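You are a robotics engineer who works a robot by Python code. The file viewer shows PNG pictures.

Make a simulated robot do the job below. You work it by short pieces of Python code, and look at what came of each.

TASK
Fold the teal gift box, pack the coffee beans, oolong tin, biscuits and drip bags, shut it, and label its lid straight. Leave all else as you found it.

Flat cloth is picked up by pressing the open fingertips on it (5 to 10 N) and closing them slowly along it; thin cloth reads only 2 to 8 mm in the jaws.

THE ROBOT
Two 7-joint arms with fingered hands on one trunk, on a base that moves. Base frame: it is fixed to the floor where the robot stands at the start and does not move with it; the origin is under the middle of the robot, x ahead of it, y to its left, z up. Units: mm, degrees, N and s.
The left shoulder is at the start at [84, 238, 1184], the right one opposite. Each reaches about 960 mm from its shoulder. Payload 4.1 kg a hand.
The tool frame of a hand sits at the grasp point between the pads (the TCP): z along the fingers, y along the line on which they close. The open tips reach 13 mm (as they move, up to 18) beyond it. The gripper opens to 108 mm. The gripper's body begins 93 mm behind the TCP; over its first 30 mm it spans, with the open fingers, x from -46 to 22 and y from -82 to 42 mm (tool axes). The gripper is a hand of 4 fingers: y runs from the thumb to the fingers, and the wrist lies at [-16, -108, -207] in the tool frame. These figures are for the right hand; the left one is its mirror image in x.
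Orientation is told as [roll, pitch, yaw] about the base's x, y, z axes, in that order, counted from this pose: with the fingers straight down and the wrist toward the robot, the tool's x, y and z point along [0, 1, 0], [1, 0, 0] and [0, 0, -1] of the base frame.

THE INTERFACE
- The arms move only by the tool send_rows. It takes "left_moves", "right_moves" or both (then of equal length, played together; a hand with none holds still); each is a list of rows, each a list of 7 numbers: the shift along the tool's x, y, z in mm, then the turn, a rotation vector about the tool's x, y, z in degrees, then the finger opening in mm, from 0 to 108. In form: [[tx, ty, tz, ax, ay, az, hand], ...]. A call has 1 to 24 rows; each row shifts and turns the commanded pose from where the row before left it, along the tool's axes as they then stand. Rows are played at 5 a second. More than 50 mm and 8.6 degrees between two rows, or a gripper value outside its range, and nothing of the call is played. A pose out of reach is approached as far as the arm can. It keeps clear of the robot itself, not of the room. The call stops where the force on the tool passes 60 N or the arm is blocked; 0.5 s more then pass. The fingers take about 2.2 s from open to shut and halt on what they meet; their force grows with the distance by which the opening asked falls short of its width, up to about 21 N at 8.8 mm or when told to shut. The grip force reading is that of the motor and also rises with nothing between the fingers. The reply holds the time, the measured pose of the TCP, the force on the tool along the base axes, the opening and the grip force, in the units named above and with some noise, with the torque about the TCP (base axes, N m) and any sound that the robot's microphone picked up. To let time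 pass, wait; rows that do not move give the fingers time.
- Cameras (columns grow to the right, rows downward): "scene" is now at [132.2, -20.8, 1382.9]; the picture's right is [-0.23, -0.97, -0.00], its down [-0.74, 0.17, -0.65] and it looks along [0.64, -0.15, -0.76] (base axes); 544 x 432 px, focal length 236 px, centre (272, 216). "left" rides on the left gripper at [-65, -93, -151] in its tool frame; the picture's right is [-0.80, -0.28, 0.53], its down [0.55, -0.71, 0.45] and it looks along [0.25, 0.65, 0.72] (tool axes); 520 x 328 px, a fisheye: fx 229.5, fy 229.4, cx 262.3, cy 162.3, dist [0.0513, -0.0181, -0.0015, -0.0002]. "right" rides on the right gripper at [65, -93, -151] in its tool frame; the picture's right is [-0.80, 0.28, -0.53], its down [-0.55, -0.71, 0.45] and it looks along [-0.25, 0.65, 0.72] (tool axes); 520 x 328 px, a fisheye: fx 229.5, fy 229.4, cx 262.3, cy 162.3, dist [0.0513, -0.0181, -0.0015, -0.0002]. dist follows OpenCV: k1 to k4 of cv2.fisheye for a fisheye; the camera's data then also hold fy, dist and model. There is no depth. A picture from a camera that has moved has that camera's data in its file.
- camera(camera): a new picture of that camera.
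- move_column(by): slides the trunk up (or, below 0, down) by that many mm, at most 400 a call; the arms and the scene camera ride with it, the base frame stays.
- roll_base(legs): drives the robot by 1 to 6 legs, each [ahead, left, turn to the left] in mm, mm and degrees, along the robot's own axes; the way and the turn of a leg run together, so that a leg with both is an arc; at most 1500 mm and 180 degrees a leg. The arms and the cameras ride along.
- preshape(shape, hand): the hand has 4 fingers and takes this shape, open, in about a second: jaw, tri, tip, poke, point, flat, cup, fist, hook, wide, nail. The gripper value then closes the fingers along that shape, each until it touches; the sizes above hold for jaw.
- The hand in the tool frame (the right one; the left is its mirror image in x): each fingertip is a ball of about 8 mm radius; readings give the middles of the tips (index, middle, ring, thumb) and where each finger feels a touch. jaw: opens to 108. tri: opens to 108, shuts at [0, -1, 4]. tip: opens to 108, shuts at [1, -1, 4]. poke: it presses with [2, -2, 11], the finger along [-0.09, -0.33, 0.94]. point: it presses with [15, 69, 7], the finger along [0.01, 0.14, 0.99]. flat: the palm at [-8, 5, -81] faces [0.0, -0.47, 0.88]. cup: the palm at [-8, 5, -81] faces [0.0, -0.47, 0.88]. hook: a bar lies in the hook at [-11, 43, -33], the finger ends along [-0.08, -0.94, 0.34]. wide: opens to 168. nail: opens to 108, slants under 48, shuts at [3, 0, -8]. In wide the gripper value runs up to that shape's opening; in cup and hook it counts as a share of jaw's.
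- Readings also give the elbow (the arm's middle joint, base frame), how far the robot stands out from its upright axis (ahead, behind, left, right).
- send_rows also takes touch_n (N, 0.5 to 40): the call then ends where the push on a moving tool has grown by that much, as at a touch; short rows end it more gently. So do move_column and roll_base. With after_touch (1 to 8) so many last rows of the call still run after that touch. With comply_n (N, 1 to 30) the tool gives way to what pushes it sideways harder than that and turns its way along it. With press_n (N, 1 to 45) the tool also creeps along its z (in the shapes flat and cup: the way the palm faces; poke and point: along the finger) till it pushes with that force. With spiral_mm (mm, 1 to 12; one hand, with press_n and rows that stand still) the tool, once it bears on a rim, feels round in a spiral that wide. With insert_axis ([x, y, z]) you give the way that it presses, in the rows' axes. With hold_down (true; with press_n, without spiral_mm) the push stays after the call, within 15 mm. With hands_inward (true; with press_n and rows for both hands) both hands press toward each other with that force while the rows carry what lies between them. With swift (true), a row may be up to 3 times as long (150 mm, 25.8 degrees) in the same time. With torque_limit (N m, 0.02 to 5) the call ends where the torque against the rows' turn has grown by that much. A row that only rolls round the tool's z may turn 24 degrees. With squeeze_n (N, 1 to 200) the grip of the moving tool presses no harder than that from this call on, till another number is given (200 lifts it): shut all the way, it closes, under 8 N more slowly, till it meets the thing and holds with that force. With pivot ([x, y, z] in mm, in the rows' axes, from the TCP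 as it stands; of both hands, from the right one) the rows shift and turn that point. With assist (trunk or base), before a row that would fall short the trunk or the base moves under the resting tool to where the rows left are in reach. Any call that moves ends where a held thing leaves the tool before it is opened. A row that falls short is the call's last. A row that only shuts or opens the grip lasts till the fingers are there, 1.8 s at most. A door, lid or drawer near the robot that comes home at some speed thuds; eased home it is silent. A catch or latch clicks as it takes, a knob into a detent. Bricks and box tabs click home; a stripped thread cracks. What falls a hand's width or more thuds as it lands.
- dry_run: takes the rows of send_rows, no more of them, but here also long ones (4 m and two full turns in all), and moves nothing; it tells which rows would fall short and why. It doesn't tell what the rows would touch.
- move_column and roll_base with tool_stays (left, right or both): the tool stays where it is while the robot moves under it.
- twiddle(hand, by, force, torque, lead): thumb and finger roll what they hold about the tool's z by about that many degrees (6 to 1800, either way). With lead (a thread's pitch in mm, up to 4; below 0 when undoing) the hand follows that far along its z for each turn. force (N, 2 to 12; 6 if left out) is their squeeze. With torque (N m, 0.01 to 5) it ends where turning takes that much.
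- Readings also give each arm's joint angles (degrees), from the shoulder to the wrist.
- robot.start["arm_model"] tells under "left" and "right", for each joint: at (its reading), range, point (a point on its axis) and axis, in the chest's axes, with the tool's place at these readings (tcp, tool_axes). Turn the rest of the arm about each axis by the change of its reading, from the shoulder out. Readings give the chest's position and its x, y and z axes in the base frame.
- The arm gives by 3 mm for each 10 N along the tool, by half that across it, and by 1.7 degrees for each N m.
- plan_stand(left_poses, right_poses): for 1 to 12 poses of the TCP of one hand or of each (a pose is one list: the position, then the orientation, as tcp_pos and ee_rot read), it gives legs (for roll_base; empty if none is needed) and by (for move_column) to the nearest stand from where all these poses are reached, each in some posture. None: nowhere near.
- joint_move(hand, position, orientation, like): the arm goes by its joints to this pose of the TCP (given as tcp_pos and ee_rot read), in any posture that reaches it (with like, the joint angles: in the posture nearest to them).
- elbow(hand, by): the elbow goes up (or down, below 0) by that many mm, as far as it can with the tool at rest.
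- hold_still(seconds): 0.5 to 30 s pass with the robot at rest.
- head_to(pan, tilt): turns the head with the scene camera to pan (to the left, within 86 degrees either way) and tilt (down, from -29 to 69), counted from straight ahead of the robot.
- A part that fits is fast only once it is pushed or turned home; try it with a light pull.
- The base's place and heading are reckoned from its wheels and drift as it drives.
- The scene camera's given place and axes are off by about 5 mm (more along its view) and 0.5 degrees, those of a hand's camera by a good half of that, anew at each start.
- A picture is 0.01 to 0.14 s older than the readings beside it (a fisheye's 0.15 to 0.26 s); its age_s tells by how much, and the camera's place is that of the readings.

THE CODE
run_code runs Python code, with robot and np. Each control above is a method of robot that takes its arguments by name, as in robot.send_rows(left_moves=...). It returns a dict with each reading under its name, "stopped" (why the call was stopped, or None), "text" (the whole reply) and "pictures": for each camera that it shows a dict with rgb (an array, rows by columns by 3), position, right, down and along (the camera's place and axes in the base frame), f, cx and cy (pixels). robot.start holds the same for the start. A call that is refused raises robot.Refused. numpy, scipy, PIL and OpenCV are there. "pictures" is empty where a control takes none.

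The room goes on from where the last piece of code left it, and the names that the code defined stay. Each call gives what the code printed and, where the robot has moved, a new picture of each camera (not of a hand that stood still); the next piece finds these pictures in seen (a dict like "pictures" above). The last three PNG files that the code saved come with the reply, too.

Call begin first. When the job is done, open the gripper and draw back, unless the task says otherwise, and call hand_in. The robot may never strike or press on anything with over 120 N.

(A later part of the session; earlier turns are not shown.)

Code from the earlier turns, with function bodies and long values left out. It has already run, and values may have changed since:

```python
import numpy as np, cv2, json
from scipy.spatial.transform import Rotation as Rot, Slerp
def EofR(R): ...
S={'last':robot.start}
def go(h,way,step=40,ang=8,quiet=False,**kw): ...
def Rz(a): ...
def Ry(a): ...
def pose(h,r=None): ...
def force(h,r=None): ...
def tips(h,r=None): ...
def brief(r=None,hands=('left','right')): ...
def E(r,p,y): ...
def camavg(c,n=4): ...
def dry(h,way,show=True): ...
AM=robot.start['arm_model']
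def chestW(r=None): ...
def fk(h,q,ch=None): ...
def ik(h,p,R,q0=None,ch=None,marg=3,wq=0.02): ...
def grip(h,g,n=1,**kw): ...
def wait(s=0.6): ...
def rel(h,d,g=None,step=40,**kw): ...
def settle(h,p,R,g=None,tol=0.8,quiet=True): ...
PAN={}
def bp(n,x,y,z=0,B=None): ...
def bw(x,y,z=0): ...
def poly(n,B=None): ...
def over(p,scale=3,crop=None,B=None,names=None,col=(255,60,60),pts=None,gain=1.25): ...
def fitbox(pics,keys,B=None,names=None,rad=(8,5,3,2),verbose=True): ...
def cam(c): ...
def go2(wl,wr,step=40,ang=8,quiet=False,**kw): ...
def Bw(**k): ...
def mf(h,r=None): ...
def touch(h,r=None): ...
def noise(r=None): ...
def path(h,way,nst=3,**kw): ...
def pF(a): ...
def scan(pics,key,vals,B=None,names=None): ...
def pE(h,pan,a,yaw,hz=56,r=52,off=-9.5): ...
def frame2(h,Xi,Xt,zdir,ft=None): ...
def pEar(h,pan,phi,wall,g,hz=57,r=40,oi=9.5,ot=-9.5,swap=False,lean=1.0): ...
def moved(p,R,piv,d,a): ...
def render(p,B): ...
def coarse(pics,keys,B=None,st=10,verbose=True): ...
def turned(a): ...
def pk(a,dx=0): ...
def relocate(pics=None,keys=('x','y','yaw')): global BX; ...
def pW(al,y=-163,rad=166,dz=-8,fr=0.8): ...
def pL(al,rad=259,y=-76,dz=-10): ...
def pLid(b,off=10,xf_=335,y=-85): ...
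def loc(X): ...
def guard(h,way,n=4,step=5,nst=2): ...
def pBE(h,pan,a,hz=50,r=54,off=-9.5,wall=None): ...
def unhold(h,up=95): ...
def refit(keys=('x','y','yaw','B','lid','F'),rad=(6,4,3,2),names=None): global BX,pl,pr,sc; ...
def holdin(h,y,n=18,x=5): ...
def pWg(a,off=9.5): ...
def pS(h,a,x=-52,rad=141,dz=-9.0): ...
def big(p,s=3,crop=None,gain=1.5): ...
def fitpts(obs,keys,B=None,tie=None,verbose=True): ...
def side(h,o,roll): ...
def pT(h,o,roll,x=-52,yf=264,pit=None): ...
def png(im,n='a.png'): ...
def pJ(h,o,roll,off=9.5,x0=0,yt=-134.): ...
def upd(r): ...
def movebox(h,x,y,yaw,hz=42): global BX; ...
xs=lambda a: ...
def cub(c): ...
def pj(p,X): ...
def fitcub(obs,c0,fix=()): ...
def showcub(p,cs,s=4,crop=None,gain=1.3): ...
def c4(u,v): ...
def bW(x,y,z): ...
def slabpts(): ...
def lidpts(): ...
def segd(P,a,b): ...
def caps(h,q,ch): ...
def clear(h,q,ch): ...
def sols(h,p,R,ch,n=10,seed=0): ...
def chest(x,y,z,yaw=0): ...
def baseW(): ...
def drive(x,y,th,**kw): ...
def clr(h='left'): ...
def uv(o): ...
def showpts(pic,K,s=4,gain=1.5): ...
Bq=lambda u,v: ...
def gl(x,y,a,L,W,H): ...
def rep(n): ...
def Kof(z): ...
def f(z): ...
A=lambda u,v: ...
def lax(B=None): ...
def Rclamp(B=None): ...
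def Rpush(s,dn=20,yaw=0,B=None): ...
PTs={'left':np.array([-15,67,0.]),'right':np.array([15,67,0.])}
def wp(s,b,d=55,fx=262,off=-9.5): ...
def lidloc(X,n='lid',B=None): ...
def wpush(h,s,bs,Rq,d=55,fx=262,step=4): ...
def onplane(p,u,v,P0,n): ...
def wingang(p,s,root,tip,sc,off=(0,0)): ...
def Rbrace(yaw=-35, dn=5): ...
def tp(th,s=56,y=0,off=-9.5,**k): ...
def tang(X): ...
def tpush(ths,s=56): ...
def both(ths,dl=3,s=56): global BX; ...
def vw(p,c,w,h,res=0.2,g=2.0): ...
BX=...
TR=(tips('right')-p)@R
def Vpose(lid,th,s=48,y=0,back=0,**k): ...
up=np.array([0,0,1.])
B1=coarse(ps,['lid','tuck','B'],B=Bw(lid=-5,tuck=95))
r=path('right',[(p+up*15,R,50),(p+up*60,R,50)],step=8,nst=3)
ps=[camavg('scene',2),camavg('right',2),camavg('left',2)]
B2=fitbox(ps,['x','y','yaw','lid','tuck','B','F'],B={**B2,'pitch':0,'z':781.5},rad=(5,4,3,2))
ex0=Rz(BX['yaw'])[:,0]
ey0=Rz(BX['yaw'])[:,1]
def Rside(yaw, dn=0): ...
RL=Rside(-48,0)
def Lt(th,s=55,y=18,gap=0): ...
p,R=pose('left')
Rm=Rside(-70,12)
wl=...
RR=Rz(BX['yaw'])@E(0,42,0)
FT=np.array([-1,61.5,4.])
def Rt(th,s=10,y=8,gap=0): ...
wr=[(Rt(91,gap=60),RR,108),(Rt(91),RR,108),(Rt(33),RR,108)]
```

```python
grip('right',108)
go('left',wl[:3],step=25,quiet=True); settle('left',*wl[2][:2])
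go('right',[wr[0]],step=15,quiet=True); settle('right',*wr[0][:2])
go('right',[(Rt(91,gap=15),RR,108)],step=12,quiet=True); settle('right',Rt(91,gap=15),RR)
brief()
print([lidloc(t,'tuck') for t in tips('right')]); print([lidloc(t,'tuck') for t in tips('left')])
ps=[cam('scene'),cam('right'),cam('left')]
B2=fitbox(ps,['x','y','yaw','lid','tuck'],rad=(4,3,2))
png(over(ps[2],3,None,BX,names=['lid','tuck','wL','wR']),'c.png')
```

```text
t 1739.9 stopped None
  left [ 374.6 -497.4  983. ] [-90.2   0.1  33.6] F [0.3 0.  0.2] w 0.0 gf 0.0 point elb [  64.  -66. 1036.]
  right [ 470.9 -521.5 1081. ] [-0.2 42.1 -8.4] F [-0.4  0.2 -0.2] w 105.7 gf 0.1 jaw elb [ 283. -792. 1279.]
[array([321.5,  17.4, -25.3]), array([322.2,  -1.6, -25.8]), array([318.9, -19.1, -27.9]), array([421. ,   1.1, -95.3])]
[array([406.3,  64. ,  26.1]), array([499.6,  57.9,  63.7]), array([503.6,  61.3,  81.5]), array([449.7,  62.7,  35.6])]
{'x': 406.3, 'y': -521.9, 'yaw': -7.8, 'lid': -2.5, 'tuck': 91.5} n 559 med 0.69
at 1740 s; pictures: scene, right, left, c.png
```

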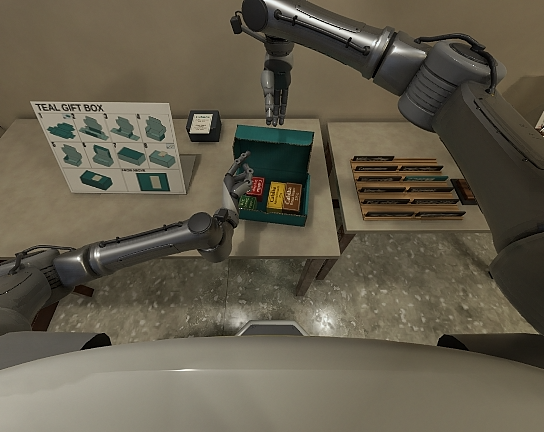

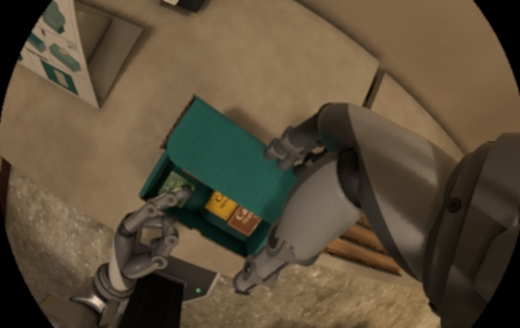

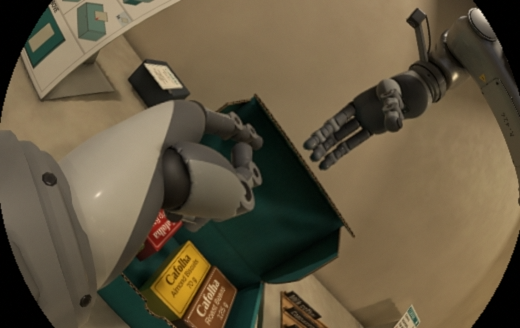

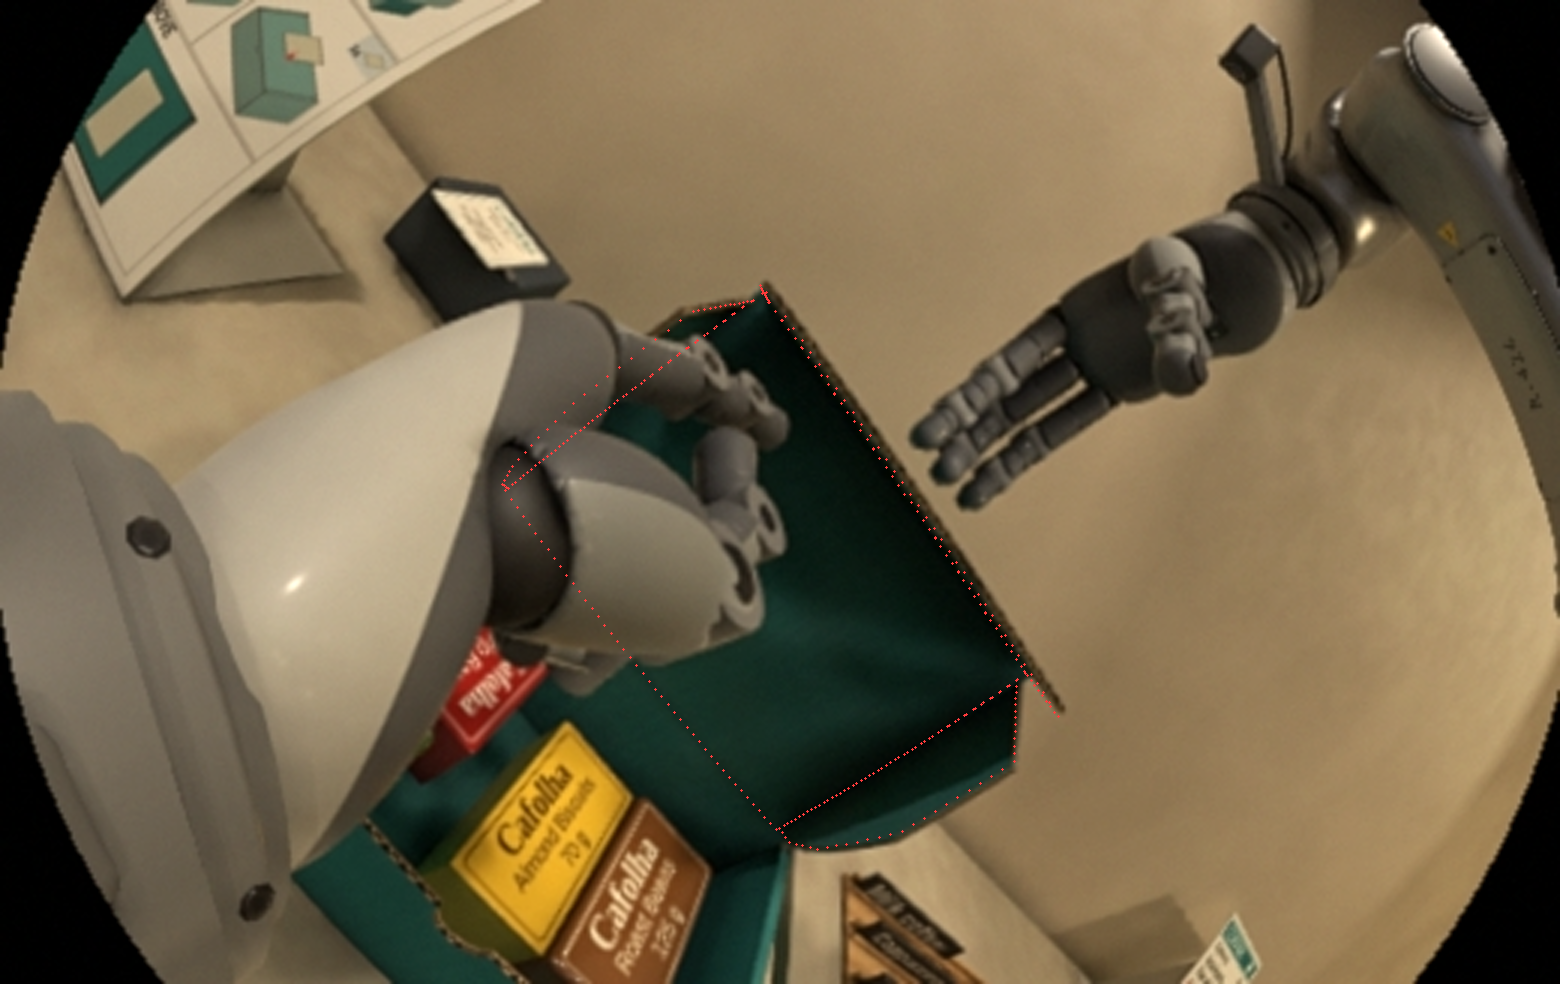

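```python
path('left',[(Lt(91,gap=10),RL,108)],step=12,nst=2); settle('left',Lt(91,gap=10),RL)
r=guard('right',[(Rt(91,gap=-1.5),RR,108)],n=2,step=3); brief(r,('right',))
print([lidloc(t,'tuck') for t in tips('right')],touch('right'))
def both(ths,gapR=-1.5):
    for th in ths:
        r=go2([(Lt(th),RL,108)],[(Rt(th,gap=gapR),RR,108)],step=2.5,quiet=True); wait(0.5)
        r=S['last']
        print(th,'FL',force('left',r).round(1),'FR',force('right',r).round(1),lidloc(tips('left')[0],'tuck',Bw(tuck=th)),lidloc(tips('right')[0],'tuck',Bw(tuck=th)),r['stopped'])
both([90,78,65])
ps=[cam('scene'),cam('right'),cam('left')]
B2=fitbox(ps,['x','y','yaw','lid','tuck'],B=Bw(tuck=68),rad=(6,4,3,2))
png(over(ps[2],3,None,B2,names=['lid','tuck','wL','wR']),'c.png')
```

```text
STOP stopped in row 6 (right hand): the force on the tool changed by as much as was asked; the commanded pose now lies on the row's line, as far along as the tool got
t 1745.5 stopped stopped in row 6 (right hand): the force on the tool changed by as much as was asked; the commanded pose now lies on the row's line, as far along as the tool got
  right [ 468.2 -519.5 1069.1] [-0.2 42.  -8.4] F [-0.8  0.2  0.8] w 105.1 gf 0.0 jaw elb [ 279. -792. 1270.]
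   > right_touch: [-, [-14.3, 64.0, 11.7], -, -]
[array([322.9,  18.3, -13.6]), array([322.5,   0.2, -13.3]), array([320.2, -17.5, -15.8]), array([422.5,   2.7, -83. ])] right_touch: [-, [-14.3, 64.0, 11.7], -, -]
90 FL [-0.8 -0.7 -0.9] FR [-0.2 -1.2  9.8] [366.5  18.2   9.1] [318.6  17.6 -12. ] None
78 FL [-0.9  0.5 -2.9] FR [ 3.2 -1.1 17.4] [367.4  19.3  10. ] [320.8  18.6 -12.7] None
65 FL [-1.8  0.4 -4.7] FR [ 5.4  0.1 25.5] [366.8  19.4  11.1] [322.   19.1 -10.9] None
{'x': 405.2, 'y': -521.3, 'yaw': -8.4, 'lid': -3.5, 'tuck': 71.6} n 485 med 0.71
at 1752 s; pictures: scene, right, left, c.png
```

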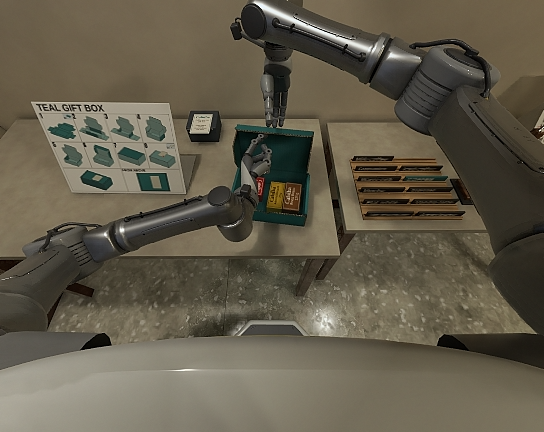

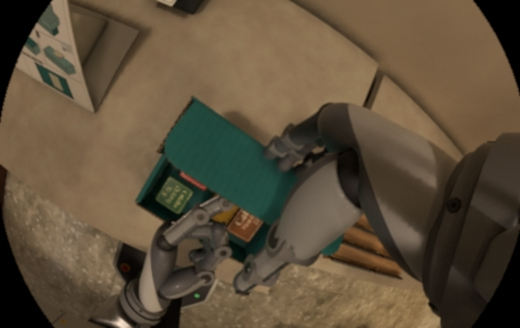

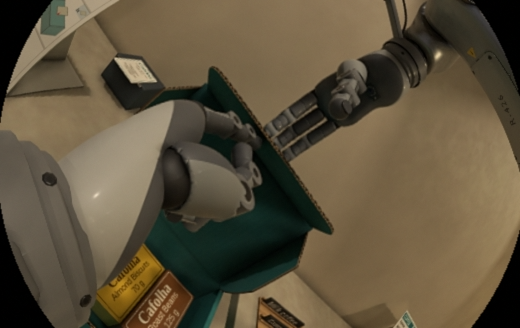

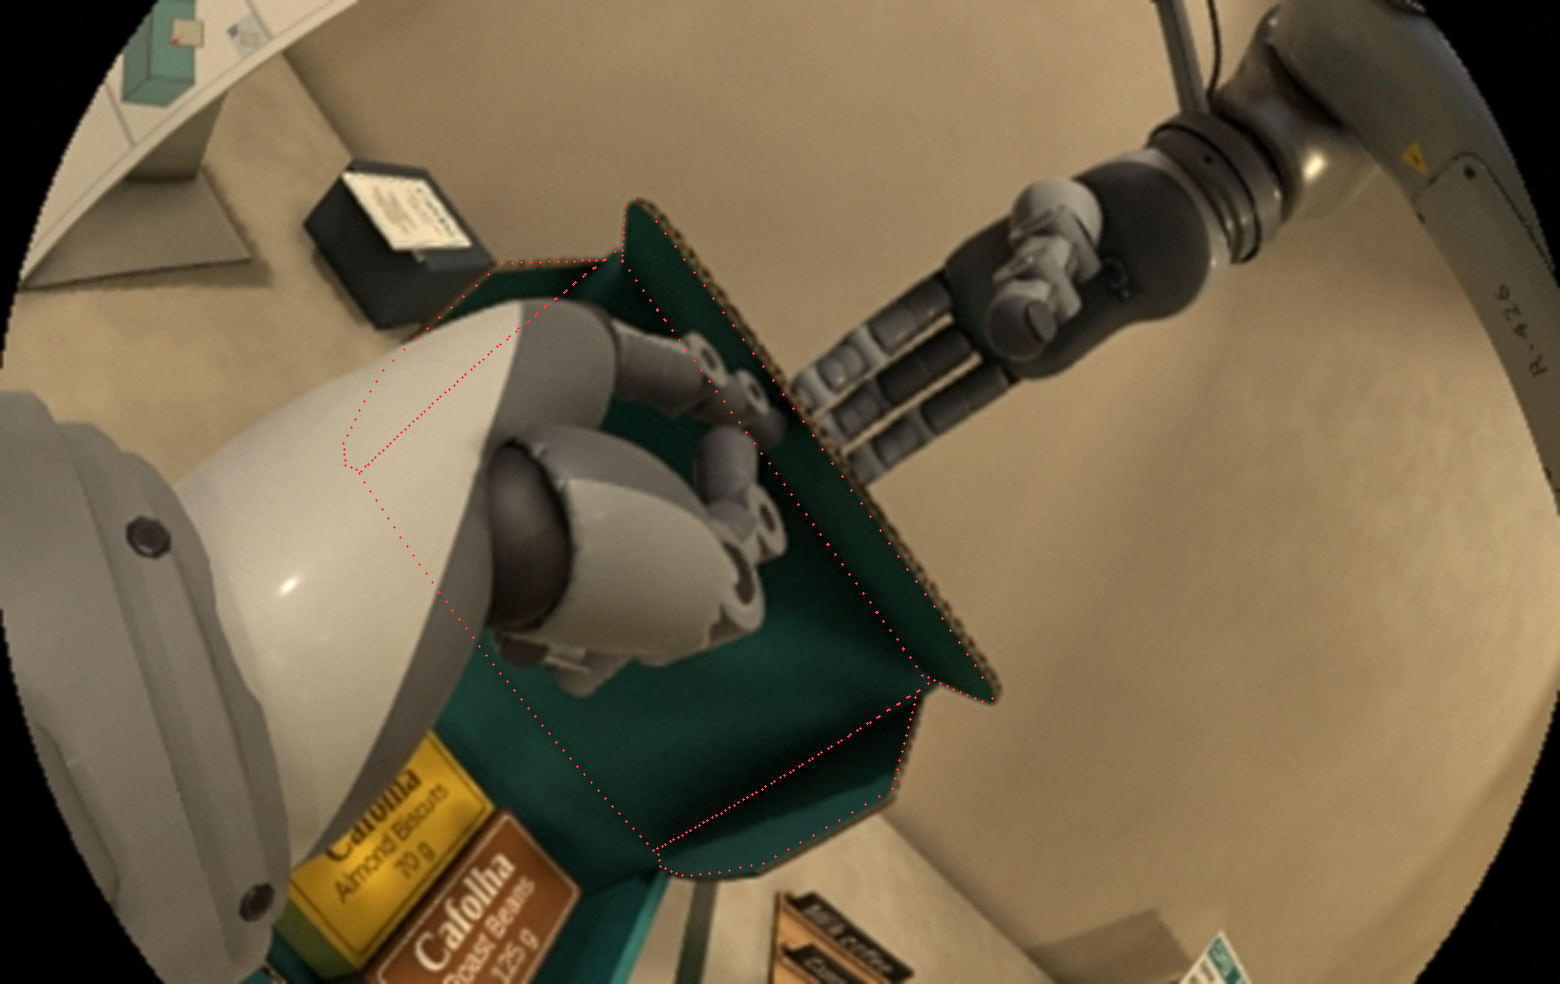

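```python
rel('right',[0,0,3.2],quiet=True); wait(0.5); print(force('right').round(1))
def both2(t0,t1):
    pl,Rl=pose('left'); pr,Rr=pose('right')
    go2([(pl+Lt(t1)-Lt(t0),Rl,108)],[(pr+Rt(t1)-Rt(t0),Rr,108)],step=2.5,quiet=True); wait(0.5); r=S['last']
    print(t1,'FL',force('left',r).round(1),'FR',force('right',r).round(1),lidloc(tips('left')[0],'tuck',Bw(tuck=t1)),lidloc(tips('right')[0],'tuck',Bw(tuck=t1)),r['stopped'])
    return force('right')[2]
for a,b in[(65,55),(55,45),(45,35)]:
    f=both2(a,b)
    if f>13: rel('right',[0,0,1.2],quiet=True)
ps=[cam('scene'),cam('right'),cam('left')]
B2=fitbox(ps,['x','y','yaw','lid','tuck'],B=Bw(tuck=42),rad=(6,4,3,2))
png(over(ps[2],3,None,B2,names=['lid','tuck','wL','wR']),'c.png')
```

```text
[ 3.8 -0.8 23.7]
55 FL [-2.5  1.1 -0.3] FR [ 3.  -0.4  1.7] [368.8  15.7   7.8] [321.1  19.3  -5.7] None
45 FL [-2.   1.2 -2.2] FR [2.5 0.8 3.4] [366.9  18.5   8.5] [321.4  19.   -4.8] None
35 FL [-2.1  1.5 -0.8] FR [2.8 1.2 1.5] [368.   16.2   8.1] [321.9  18.8  -2.7] None
{'x': 405.5, 'y': -521.1, 'yaw': -8.6, 'lid': -0.5, 'tuck': 25.1} n 445 med 0.46
at 1758 s; pictures: scene, right, left, c.png
```

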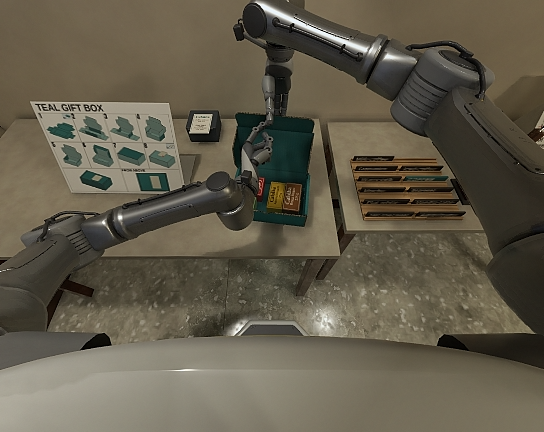

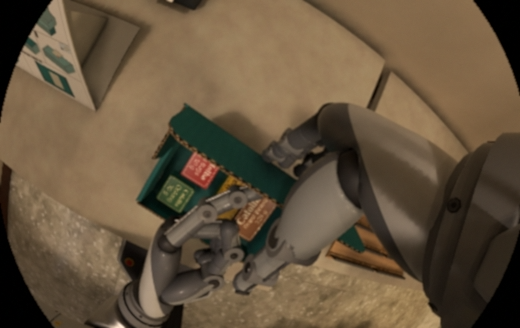

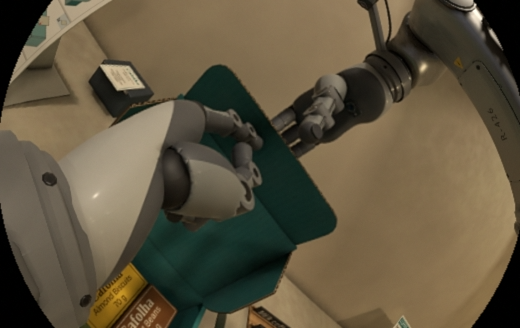

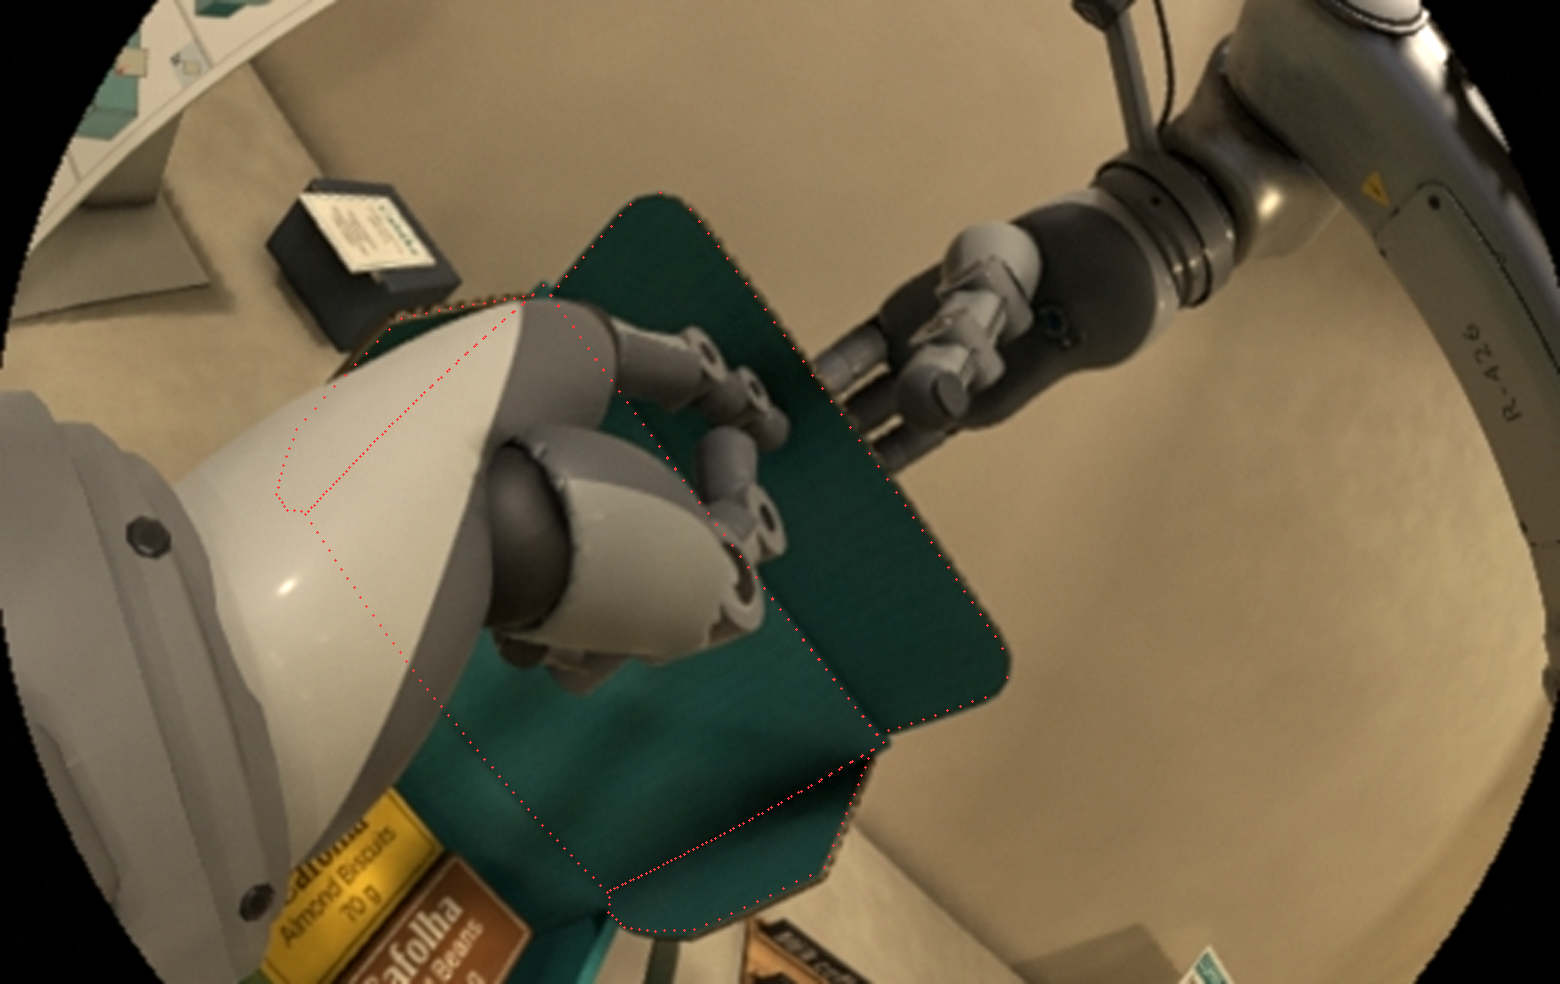

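```python
path('left',[(Lt(50),RL,108),(Lt(70,gap=3),RL,108)],step=5,nst=2)
p,R=pose('right'); path('right',[(p+ex0*12+up*12,R,108),(p+ex0*20+up*35,R,108)],step=8,nst=2)
path('left',[(Lt(85,gap=6)-RL[:,2]*60,RL,108)],step=15,nst=3)
wait(1)
ps=[camavg('scene',2),camavg('right',2),camavg('left',2)]
B2=fitbox(ps,['x','y','yaw','lid','tuck'],B=coarse(ps,['lid','tuck'],B=Bw(tuck=50)),rad=(6,4,3,2))
png(over(ps[2],3,None,B2,names=['lid','tuck','wL','wR']),'c.png'); brief()
```

```text
coarse {'lid': 0.2, 'tuck': 42.0}
{'x': 405.1, 'y': -520.6, 'yaw': -8.6, 'lid': -0.3, 'tuck': 42.5} n 489 med 0.48
t 1765.6 stopped None
  left [ 374.9 -498.8  995.3] [-90.   -0.1  33.9] F [-0.3 -0.5  0.1] w 0.2 gf 0.0 point elb [  68.  -66. 1038.]
  right [ 496.2 -523.9 1097.5] [-0.  43.8 -8.6] F [0.1 0.6 0.3] w 103.7 gf 0.1 jaw elb [ 286. -761. 1291.]
at 1766 s; pictures: scene, right, left, c.png
```

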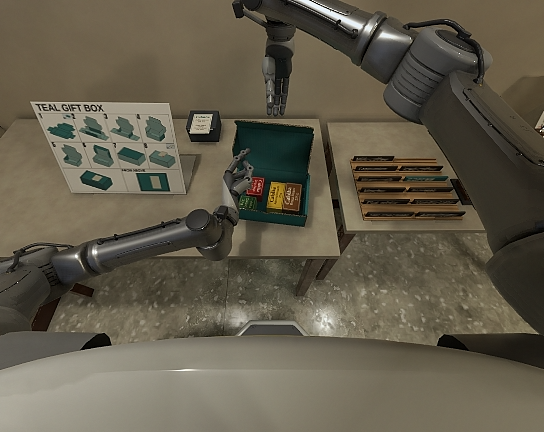

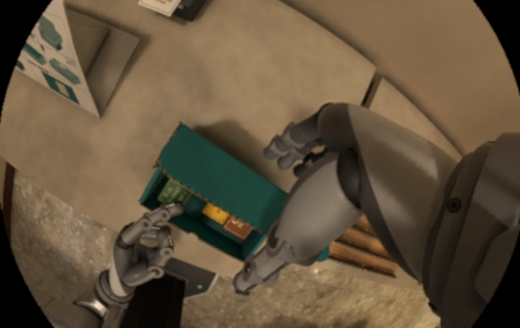

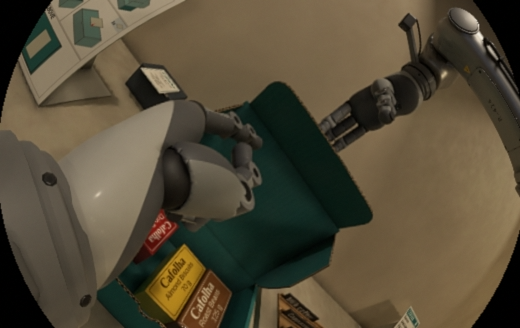

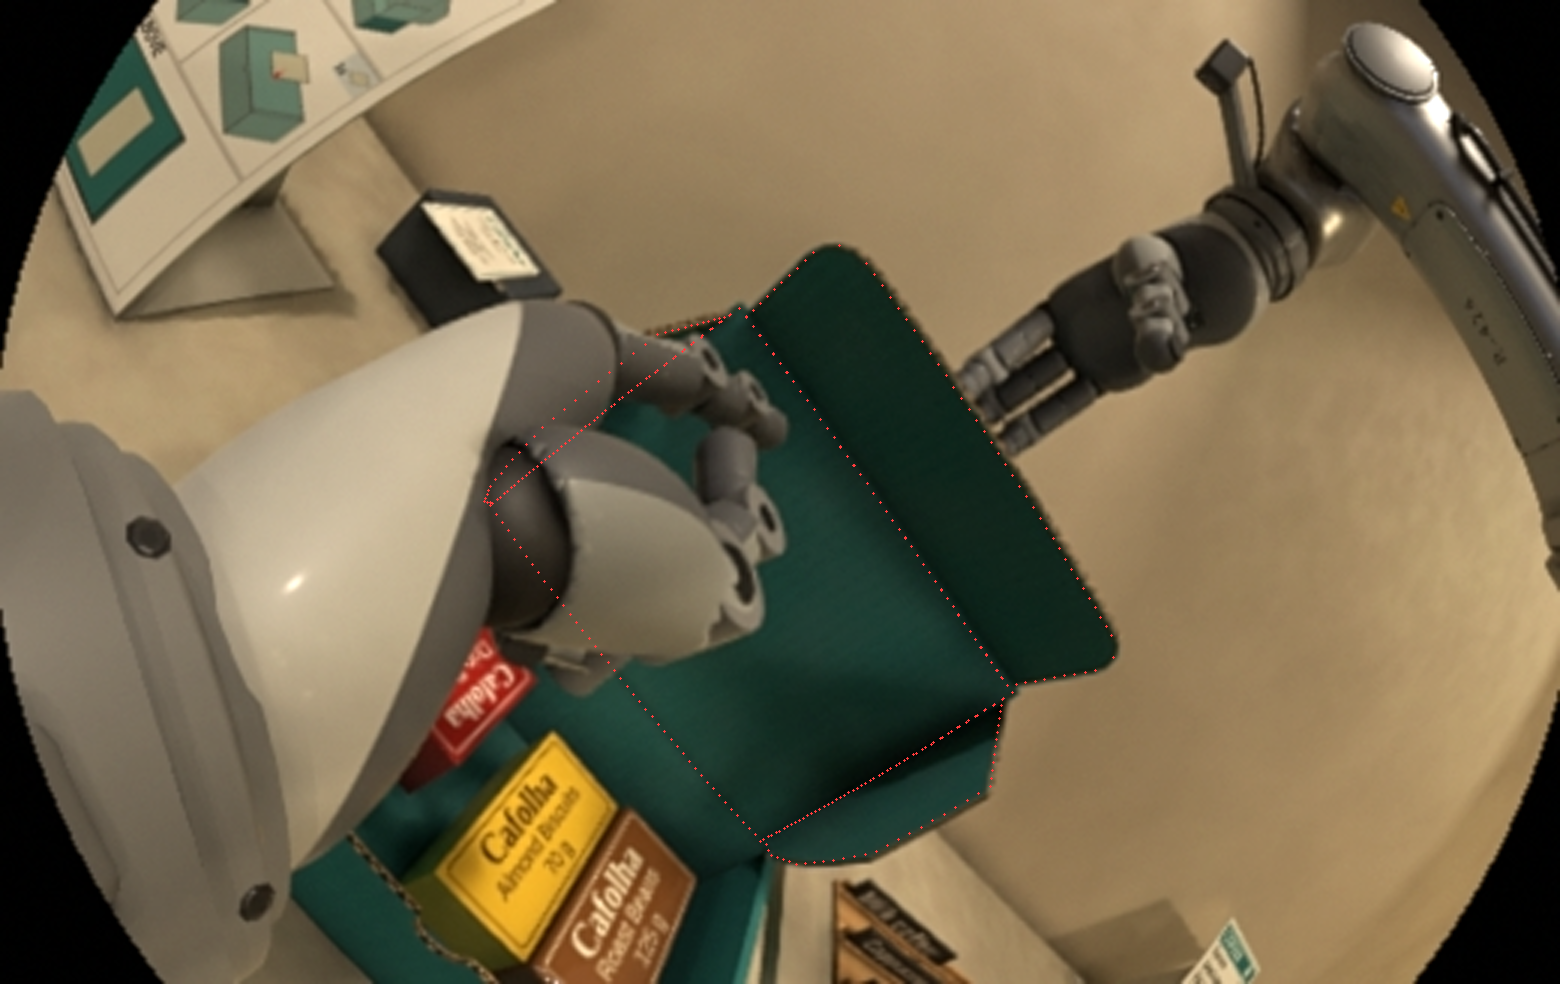

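```python
BX.update({k:B2[k] for k in('x','y','yaw','lid','tuck')})
print(TR,chestW(),baseW())
print(S['last']['left_joint angles'],S['last']['right_joint angles'])
RB=Rz(BX['yaw'])@Ry(10)@E(0,0,-90); print(RB.round(2))
pB=bw(97,25,55)-RB@PTs['left']; print('wrist',(pB+RB@[16,-108,-207]).round(0))
dry('left',[(pB,RB,108)])
```

```text
[[  8.   32.1   4.1]
 [ -9.8  33.3   3.4]
 [-27.3  32.3  -0.1]
 [ -3.1 -32.9   4.1]] (array([-180.81, -521.72, 1300.3 ]), array([[ 1.  ,  0.02,  0.  ],
       [-0.02,  1.  ,  0.  ],
       [-0.  , -0.  ,  1.  ]])) (np.float64(-188.58079449745117), np.float64(-525.6212320667371), -0.3614571042848276)
[25.6, 41.8, -61.6, 125.2, 134.6, 57.2, -6.1] [83.8, 19.9, -60.5, 61.1, 85.6, -100.8, 64.0]
[[ 0.97 -0.15 -0.17]
 [-0.15 -0.99  0.03]
 [-0.17 -0.   -0.98]]
wrist [ 597. -347. 1035.]
left hand would fall short: row 1 (row 1: the arm is stretched; short by 20.0 mm and 11.0 degrees; the last pose is in reach with the trunk moved by -50.0 mm; with assist the robot looks for a place from which the rows are in reach)
left fingertips at the last pose, as now bent (base frame): [[643.0, -330.0, 834.0], [667.0, -249.0, 890.0], [683.0, -244.0, 893.0], [647.0, -295.0, 862.0]]
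at 1766 s; pictures: scene
```

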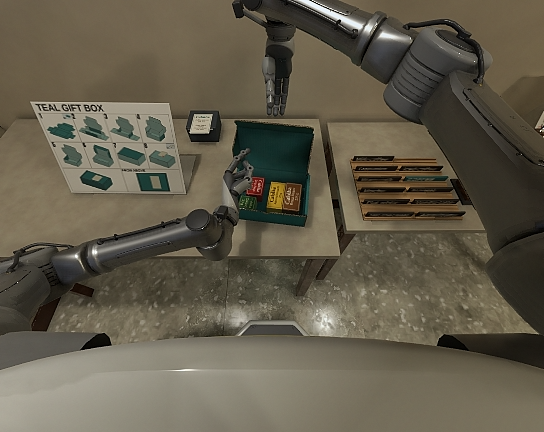

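```python
def track(h,way,ch,q0=None,pr=True,n=4):
    q=np.array(S['last'][h+'_joint angles'] if q0 is None else q0,float); p0,R0_,_,_=fk(h,q,ch); out=[]
    for w in way:
        worst=[1e9]*3; em=0
        for t in np.linspace(0,1,n+1)[1:]:
            p=p0+(w[0]-p0)*t; R=R0_@Rot.from_rotvec(Rot.from_matrix(R0_.T@w[1]).as_rotvec()*t).as_matrix()
            q,e,a=ik(h,p,R,q,ch); worst=np.minimum(worst,clear(h,q,ch)); em=max(em,e+a)
        p0,R0_=w[0],w[1]
        if pr: print('  ',h,np.round(w[0]),'q',q.round(0),'err',round(em,1),'clr',np.round(worst),'elb',fk(h,q,ch)[2][3].round(0))
    return q
print(np.array(AM['left']['range']).T)
Rq=Rpush(1,25,0)
def Lp(X,R): return (np.array(X,float)-R@PTs['left'],R,108)
RB=Rz(BX['yaw'])@Ry(8)@E(15,0,-90); print(RB.round(2))
wG=[Lp(bw(-40,150,205),Rm),Lp(bw(10,190,150),Rq),Lp(bw(45,145,102),Rq),Lp(bw(45,121,102),Rq)]
wB=[Lp(bw(45,160,115),Rq),Lp(bw(70,165,170),Rz(BX['yaw'])@E(-30,0,-45)),Lp(bw(125,110,150),RB),Lp(bw(115,30,110),RB),Lp(bw(97,25,55),RB)]
wV=[Vpose(0,80),Vpose(20,80),Vpose(40,85),Vpose(60,95),Vpose(72,95),Vpose(90,90)]
for w in wV: print(w[0].round(0),EofR(w[1]).round(0))
c0,Rc=chestW()
for dx in(60,110):
    ch=(c0+[dx,0,0],Rc); print('dx',dx)
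    track('left',wG+wB,ch); track('right',wV,ch)
```

```text
[[ -66.  -23. -147.    2. -164. -115. -172.]
 [ 170.  147.  147.  144.  164.  115.  172.]]
[[ 0.98 -0.15  0.12]
 [-0.15 -0.99 -0.02]
 [ 0.12 -0.   -0.99]]
[ 494. -526. 1016.] [ 0. 39. -9.]
[ 440. -518. 1006.] [-0. 19. -9.]
[ 393. -511.  976.] [-0. -3. -9.]
[ 363. -506.  929.] [ -0. -26.  -9.]
[ 351. -504.  900.] [  0. -38.  -9.]
[ 341. -503.  853.] [  0. -54.  -9.]
dx 60
   left [ 322. -377.  972.] q [ 18.  73. -64. 136. 125.  30.   9.] err 0.0 clr [206. 108. 509.] elb [  49.   69. 1176.]
   left [ 377. -318.  925.] q [ 19.  71. -48. 116. 121. -14.  14.] err 0.0 clr [114. 136. 472.] elb [  63.   65. 1174.]
   left [ 405. -368.  877.] q [ 27.  62. -59. 108. 116.  -9.  17.] err 0.0 clr [ 72.  76. 444.] elb [ 111.   30. 1138.]
   left [ 401. -391.  877.] q [ 35.  63. -71. 110. 117.  -1.  19.] err 0.0 clr [ 75.  63. 445.] elb [ 142.   24. 1158.]
   left [ 407. -353.  890.] q [ 26.  64. -56. 109. 119. -12.  15.] err 0.0 clr [ 73.  69. 442.] elb [ 104.   38. 1146.]
   left [ 470. -306.  944.] q [ 47.  60. -54.  94. 113. -56. -17.] err 0.0 clr [ 34.  64. 328.] elb [ 201.   -1. 1198.]
   left [ 570. -366.  933.] q [ 58.  44. -57.  80. 101. -64. -65.] err 0.0 clr [ 15.  37. 253.] elb [ 279.  -94. 1189.]
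   left [ 548. -444.  893.] q [ 57.  38. -61.  83.  93. -58. -57.] err 0.0 clr [ 40.   4. 258.] elb [ 286. -130. 1161.]
   left [ 530. -446.  838.] q [ 53.  36. -63.  81.  91. -54. -59.] err 0.0 clr [ 60. -24. 279.] elb [ 274. -134. 1133.]
   right [ 494. -526. 1016.] q [ 73.  26. -64.  85.  78. -95.  78.] err 0.0 clr [262.  31. 236.] elb [ 331. -823. 1228.]
   right [ 440. -518. 1006.] q [ 68.  31. -70. 112.  57. -96.  98.] err 0.0 clr [267.  -7. 322.] elb [ 317. -859. 1207.]
   right [ 393. -511.  976.] q [  64.   28.  -86.  125.   27. -105.  114.] err 0.0 clr [303.  13. 416.] elb [ 306. -848. 1169.]
   right [ 363. -506.  929.] q [  83.   14. -123.  124.   20. -112.  152.] err 0.0 clr [327.  89. 483.] elb [ 340. -737. 1241.]
   right [ 351. -504.  900.] q [  90.    1. -137.  119.   28. -112.  169.] err 14.7 clr [322. 133. 484.] elb [ 327. -644. 1260.]
   right [ 341. -503.  853.] q [  85.   -9. -144.  105.   31. -112.  169.] err 51.9 clr [285. 135. 501.] elb [ 300. -601. 1214.]
dx 110
   left [ 322. -377.  972.] q [  6.  73. -56. 141. 123.  29.   4.] err 0.0 clr [188.  71. 472.] elb [  48.   75. 1165.]
   left [ 377. -318.  925.] q [ 14.  75. -49. 123. 122. -10.  12.] err 0.0 clr [114. 136. 472.] elb [  85.   77. 1191.]
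   left [ 405. -368.  877.] q [ 27.  67. -65. 116. 119.  -2.  13.] err 0.0 clr [ 72.  76. 444.] elb [ 148.   47. 1161.]
   left [ 401. -391.  877.] q [ 35.  67. -76. 117. 123.   5.  11.] err 0.0 clr [ 75.  63. 445.] elb [ 181.   37. 1175.]
   left [ 407. -353.  890.] q [ 25.  69. -61. 116. 121.  -5.  12.] err 0.0 clr [ 73.  69. 442.] elb [ 136.   54. 1167.]
   left [ 470. -306.  944.] q [ 46.  67. -58. 105. 113. -49. -14.] err 0.0 clr [ 34.  64. 328.] elb [ 223.   27. 1218.]
   left [ 570. -366.  933.] q [ 56.  51. -61.  94.  99. -58. -57.] err 0.0 clr [ 15.  37. 253.] elb [ 305.  -55. 1199.]
   left [ 548. -444.  893.] q [ 55.  44. -65.  96.  90. -52. -48.] err 0.0 clr [ 40.   4. 258.] elb [ 319.  -94. 1167.]
   left [ 530. -446.  838.] q [ 51.  42. -68.  94.  86. -49. -49.] err 0.0 clr [ 60. -24. 279.] elb [ 307.  -99. 1138.]
   right [ 494. -526. 1016.] q [ 70.  30. -63.  98.  78. -97.  86.] err 0.0 clr [262.  31. 198.] elb [ 373. -849. 1218.]
   right [ 440. -518. 1006.] q [  67.   32.  -71.  121.   56. -100.  105.] err 0.0 clr [267.  -7. 322.] elb [ 362. -867. 1200.]
   right [ 393. -511.  976.] q [  64.   26.  -89.  132.   26. -111.  120.] err 0.0 clr [303.  13. 416.] elb [ 356. -840. 1163.]
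   right [ 363. -506.  929.] q [  92.    5. -130.  130.   32. -112.  169.] err 3.7 clr [327.  89. 430.] elb [ 386. -665. 1285.]
   right [ 351. -504.  900.] q [  91.   -1. -136.  123.   31. -112.  169.] err 32.6 clr [311. 111. 439.] elb [ 374. -632. 1263.]
   right [ 341. -503.  853.] q [  88.  -14. -144.  108.   39. -112.  169.] err 69.1 clr [268. 109. 456.] elb [ 332. -563. 1220.]
at 1766 s; pictures: none, as the robot has not moved
```

```python
def lidpts2(B):
    P=[]
    for n in('lid','tuck','wL','wR'):
        Q=poly(n,B); 
        for i in range(len(Q)): P+=list(np.linspace(Q[i],Q[(i+1)%len(Q)],8))
    P+=[bp('lid',x,y,0,B) for x in np.linspace(155,312,8) for y in np.linspace(-114,114,12)]
    return np.array(P)
LIDP=lidpts2(Bw(lid=44,tuck=60))
RB=Rz(BX['yaw'])@Ry(4)@E(0,0,-90); print(RB.round(2))
Rmid=Rot.from_rotvec(Rot.from_matrix(RB@Rq.T).as_rotvec()/2).as_matrix()@Rq
wB=[Lp(bw(50,150,120),Rq),Lp(bw(70,135,135),Rmid),Lp(bw(95,90,125),RB),Lp(bw(104,25,100),RB),Lp(bw(97,25,58),RB)]
wV=[Vpose(0,80),Vpose(20,80),Vpose(40,85),Vpose(60,95),Vpose(72,95),Vpose(78,95)]
for dx,dz in((0,-100),(30,-100),(0,-160)):
    ch=(c0+[dx,0,dz],Rc); print('dx',dx,dz)
    track('left',wG+wB,ch); track('right',wV,ch)
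```

```text
[[ 0.99 -0.15 -0.07]
 [-0.15 -0.99  0.01]
 [-0.07 -0.   -1.  ]]
dx 0 -100
   left [ 322. -377.  972.] q [ 35.  80. -60. 139. 151.  28.   3.] err 0.0 clr [207.  45. 554.] elb [  34.   74. 1151.]
   left [ 377. -318.  925.] q [ 47.  80. -66. 114. 146. -14.   7.] err 0.0 clr [114. 113. 472.] elb [  67.   63. 1178.]
   left [ 405. -368.  877.] q [ 51.  70. -73. 108. 143.  -9.   8.] err 0.0 clr [ 72.  96. 444.] elb [ 117.   30. 1142.]
   left [ 401. -391.  877.] q [ 55.  68. -79. 110. 143.  -4.   9.] err 0.0 clr [ 75.  72. 445.] elb [ 134.   20. 1151.]
   left [ 411. -363.  895.] q [ 53.  71. -74. 108. 144.  -9.   9.] err 0.0 clr [ 75.  79. 438.] elb [ 118.   32. 1156.]
   left [ 465. -339.  896.] q [ 58.  57. -60.  80. 134. -55. -31.] err 0.0 clr [ 16. 108. 336.] elb [ 185.  -31. 1129.]
   left [ 537. -382.  905.] q [ 73.  39. -64.  61. 116. -76. -66.] err 0.0 clr [ -6. 101. 243.] elb [ 267. -155. 1160.]
   left [ 536. -447.  880.] q [ 74.  32. -66.  58. 114. -72. -64.] err 0.0 clr [ 35.  77. 243.] elb [ 278. -199. 1146.]
   left [ 530. -446.  838.] q [ 71.  30. -67.  57. 113. -70. -66.] err 0.0 clr [ 50.  46. 245.] elb [ 273. -201. 1123.]
   right [ 494. -526. 1016.] q [  84.   23.  -60.   68.   84. -100.   68.] err 0.0 clr [252. 150. 281.] elb [ 287. -778. 1198.]
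   right [ 440. -518. 1006.] q [ 78.  31. -64. 102.  67. -98.  90.] err 0.0 clr [267. 103. 322.] elb [ 276. -841. 1177.]
   right [ 393. -511.  976.] q [  74.   31.  -76.  122.   40. -104.  107.] err 0.0 clr [303.  65. 416.] elb [ 269. -849. 1145.]
   right [ 363. -506.  929.] q [  78.   26. -102.  126.   15. -112.  127.] err 0.0 clr [327.  15. 499.] elb [ 277. -810. 1144.]
   right [ 351. -504.  900.] q [  99.   10. -130.  125.   28. -112.  163.] err 0.0 clr [331.  12. 535.] elb [ 281. -680. 1241.]
   right [ 347. -504.  884.] q [ 101.    4. -135.  122.   31. -112.  169.] err 8.8 clr [323.  25. 546.] elb [ 271. -642. 1240.]
dx 30 -100
   left [ 322. -377.  972.] q [ 21.  79. -46. 141. 159.  25.  -8.] err 0.0 clr [196.  29. 532.] elb [  24.   81. 1124.]
   left [ 377. -318.  925.] q [ 48.  83. -69. 117. 155. -12.  -2.] err 0.0 clr [114. 113. 472.] elb [  86.   69. 1195.]
   left [ 405. -368.  877.] q [ 52.  72. -76. 112. 153.  -6.  -2.] err 0.0 clr [ 72.  96. 444.] elb [ 138.   39. 1155.]
   left [ 401. -391.  877.] q [ 55.  70. -80. 113. 153.  -2.  -2.] err 0.0 clr [ 75.  72. 445.] elb [ 154.   29. 1159.]
   left [ 411. -363.  895.] q [ 54.  74. -77. 112. 154.  -7.  -1.] err 0.0 clr [ 75.  79. 438.] elb [ 139.   40. 1170.]
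   left [ 465. -339.  896.] q [ 60.  62. -67.  87. 139. -49. -32.] err 0.0 clr [ 16. 108. 336.] elb [ 202.  -12. 1152.]
   left [ 537. -382.  905.] q [ 74.  45. -70.  72. 120. -70. -63.] err 0.0 clr [ -6. 101. 243.] elb [ 285. -122. 1175.]
   left [ 536. -447.  880.] q [ 74.  38. -72.  70. 117. -65. -59.] err 0.0 clr [ 35.  77. 243.] elb [ 300. -164. 1160.]
   left [ 530. -446.  838.] q [ 71.  36. -73.  69. 116. -63. -61.] err 0.0 clr [ 50.  46. 245.] elb [ 297. -167. 1137.]
   right [ 494. -526. 1016.] q [  82.   26.  -59.   78.   85. -101.   74.] err 0.0 clr [247. 156. 258.] elb [ 314. -803. 1190.]
   right [ 440. -518. 1006.] q [  77.   32.  -64.  108.   68. -100.   94.] err 0.0 clr [267. 103. 322.] elb [ 303. -851. 1174.]
   right [ 393. -511.  976.] q [  74.   31.  -77.  127.   41. -107.  111.] err 0.0 clr [303.  65. 416.] elb [ 299. -849. 1144.]
   right [ 363. -506.  929.] q [  89.   23. -112.  131.   25. -112.  143.] err 0.0 clr [327.  15. 499.] elb [ 318. -771. 1207.]
   right [ 351. -504.  900.] q [ 103.    7. -131.  129.   33. -112.  169.] err 5.0 clr [328.  12. 505.] elb [ 303. -651. 1258.]
   right [ 347. -504.  884.] q [ 102.    4. -134.  126.   33. -112.  169.] err 19.5 clr [317.  17. 521.] elb [ 299. -635. 1246.]
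dx 0 -160
   left [ 322. -377.  972.] q [ 40.  85. -57. 141. 161.  26.   1.] err 5.7 clr [195.  65. 554.] elb [  31.   79. 1133.]
   left [ 377. -318.  925.] q [ 60.  85. -75. 117. 155. -14.   6.] err 0.0 clr [114. 113. 472.] elb [  67.   64. 1176.]
   left [ 405. -368.  877.] q [ 63.  75. -81. 112. 152.  -8.   6.] err 0.0 clr [ 72.  96. 444.] elb [ 122.   34. 1142.]
   left [ 401. -391.  877.] q [ 67.  73. -85. 114. 153.  -3.   7.] err 0.0 clr [ 75.  72. 445.] elb [ 138.   23. 1149.]
   left [ 411. -363.  895.] q [ 65.  76. -82. 112. 153.  -9.   7.] err 0.0 clr [ 75.  79. 438.] elb [ 121.   35. 1156.]
   left [ 465. -339.  896.] q [ 67.  62. -67.  83. 141. -54. -29.] err 0.0 clr [ 16. 108. 336.] elb [ 187.  -22. 1124.]
   left [ 537. -382.  905.] q [ 80.  42. -69.  63. 123. -77. -64.] err 0.0 clr [ -6. 101. 243.] elb [ 269. -148. 1147.]
   left [ 536. -447.  880.] q [ 80.  36. -70.  62. 121. -72. -61.] err 0.0 clr [ 35.  77. 243.] elb [ 281. -188. 1133.]
   left [ 530. -446.  838.] q [ 77.  35. -71.  62. 119. -69. -63.] err 0.0 clr [ 50.  46. 245.] elb [ 278. -186. 1110.]
   right [ 494. -526. 1016.] q [  89.   24.  -58.   66.   87. -104.   67.] err 0.0 clr [234. 122. 281.] elb [ 288. -773. 1173.]
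   right [ 440. -518. 1006.] q [  83.   32.  -61.  101.   73. -101.   89.] err 0.0 clr [267. 103. 322.] elb [ 279. -838. 1154.]
   right [ 393. -511.  976.] q [  80.   33.  -71.  123.   48. -106.  107.] err 0.0 clr [303.  65. 416.] elb [ 275. -848. 1128.]
   right [ 363. -506.  929.] q [  88.   28. -100.  131.   26. -112.  131.] err 0.0 clr [327.  15. 499.] elb [ 285. -806. 1154.]
   right [ 351. -504.  900.] q [ 105.   15. -125.  131.   31. -112.  161.] err 0.0 clr [331.  12. 536.] elb [ 277. -694. 1233.]
   right [ 347. -504.  884.] q [ 109.    8. -132.  129.   34. -112.  169.] err 6.1 clr [325.  25. 550.] elb [ 265. -645. 1238.]
at 1766 s; pictures: none, as the robot has not moved
```

```python
def Lpush(al,xl,gap=0,y=0):
    B=Bw(lid=al+90-BX['B']); R=Rz(BX['yaw'])@E(0,42-0.8*(al+5),0)
    return (bp('lid',xl,y,-9.5-gap,B)-R@FT,R,108)
al0=BX['B']+BX['lid']-90; print('alpha',al0)
dry('right',[Lpush(al0,300,12),Lpush(20,292),Lpush(35,287),Lpush(52,280)])
LIDP=lidpts2(BX)
go('left',[Lp(bw(-40,150,205),Rm),Lp(bw(10,190,150),Rq),Lp(bw(45,150,102),Rq)],step=25,quiet=True); settle('left',*Lp(bw(45,150,102),Rq)[:2]); clr('left')
w=Lpush(al0,300,14)
r=guard('right',[(w[0]+up*30,w[1],108),w],n=2,step=8); settle('right',w[0],w[1])
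print([lidloc(t) for t in tips('right')])
ps=[camavg('scene',2),camavg('right',2),camavg('left',2)]
B2=fitbox(ps,['x','y','yaw','lid','tuck'],rad=(4,3,2))
png(over(ps[2],3,None,BX,names=['lid','tuck','wL','wR']),'c.png')
```

```text
alpha -6.13631082253508
every row is in reach
right fingertips at the last pose, as now bent (base frame): [[548.0, -360.0, 941.0], [551.0, -379.0, 940.0], [554.0, -397.0, 943.0], [429.0, -396.0, 934.0]]
   clear card/lid/wall [ 72. 123. 446.] q [27.5, 55.6, -50.3, 97.9, 115.5, -19.9, 15.9] elbow [  67.    5. 1107.]
[array([301.5,   9.2, -24.5]), array([300.5,  -8.1, -23.7]), array([303.3, -26. , -25.3]), array([375.3,  -5.8,  74.9])]
{'x': 405.9, 'y': -520.2, 'yaw': -8.6, 'lid': 0.5, 'tuck': 41.4} n 715 med 0.42
at 1777 s; pictures: scene, right, left, c.png
```

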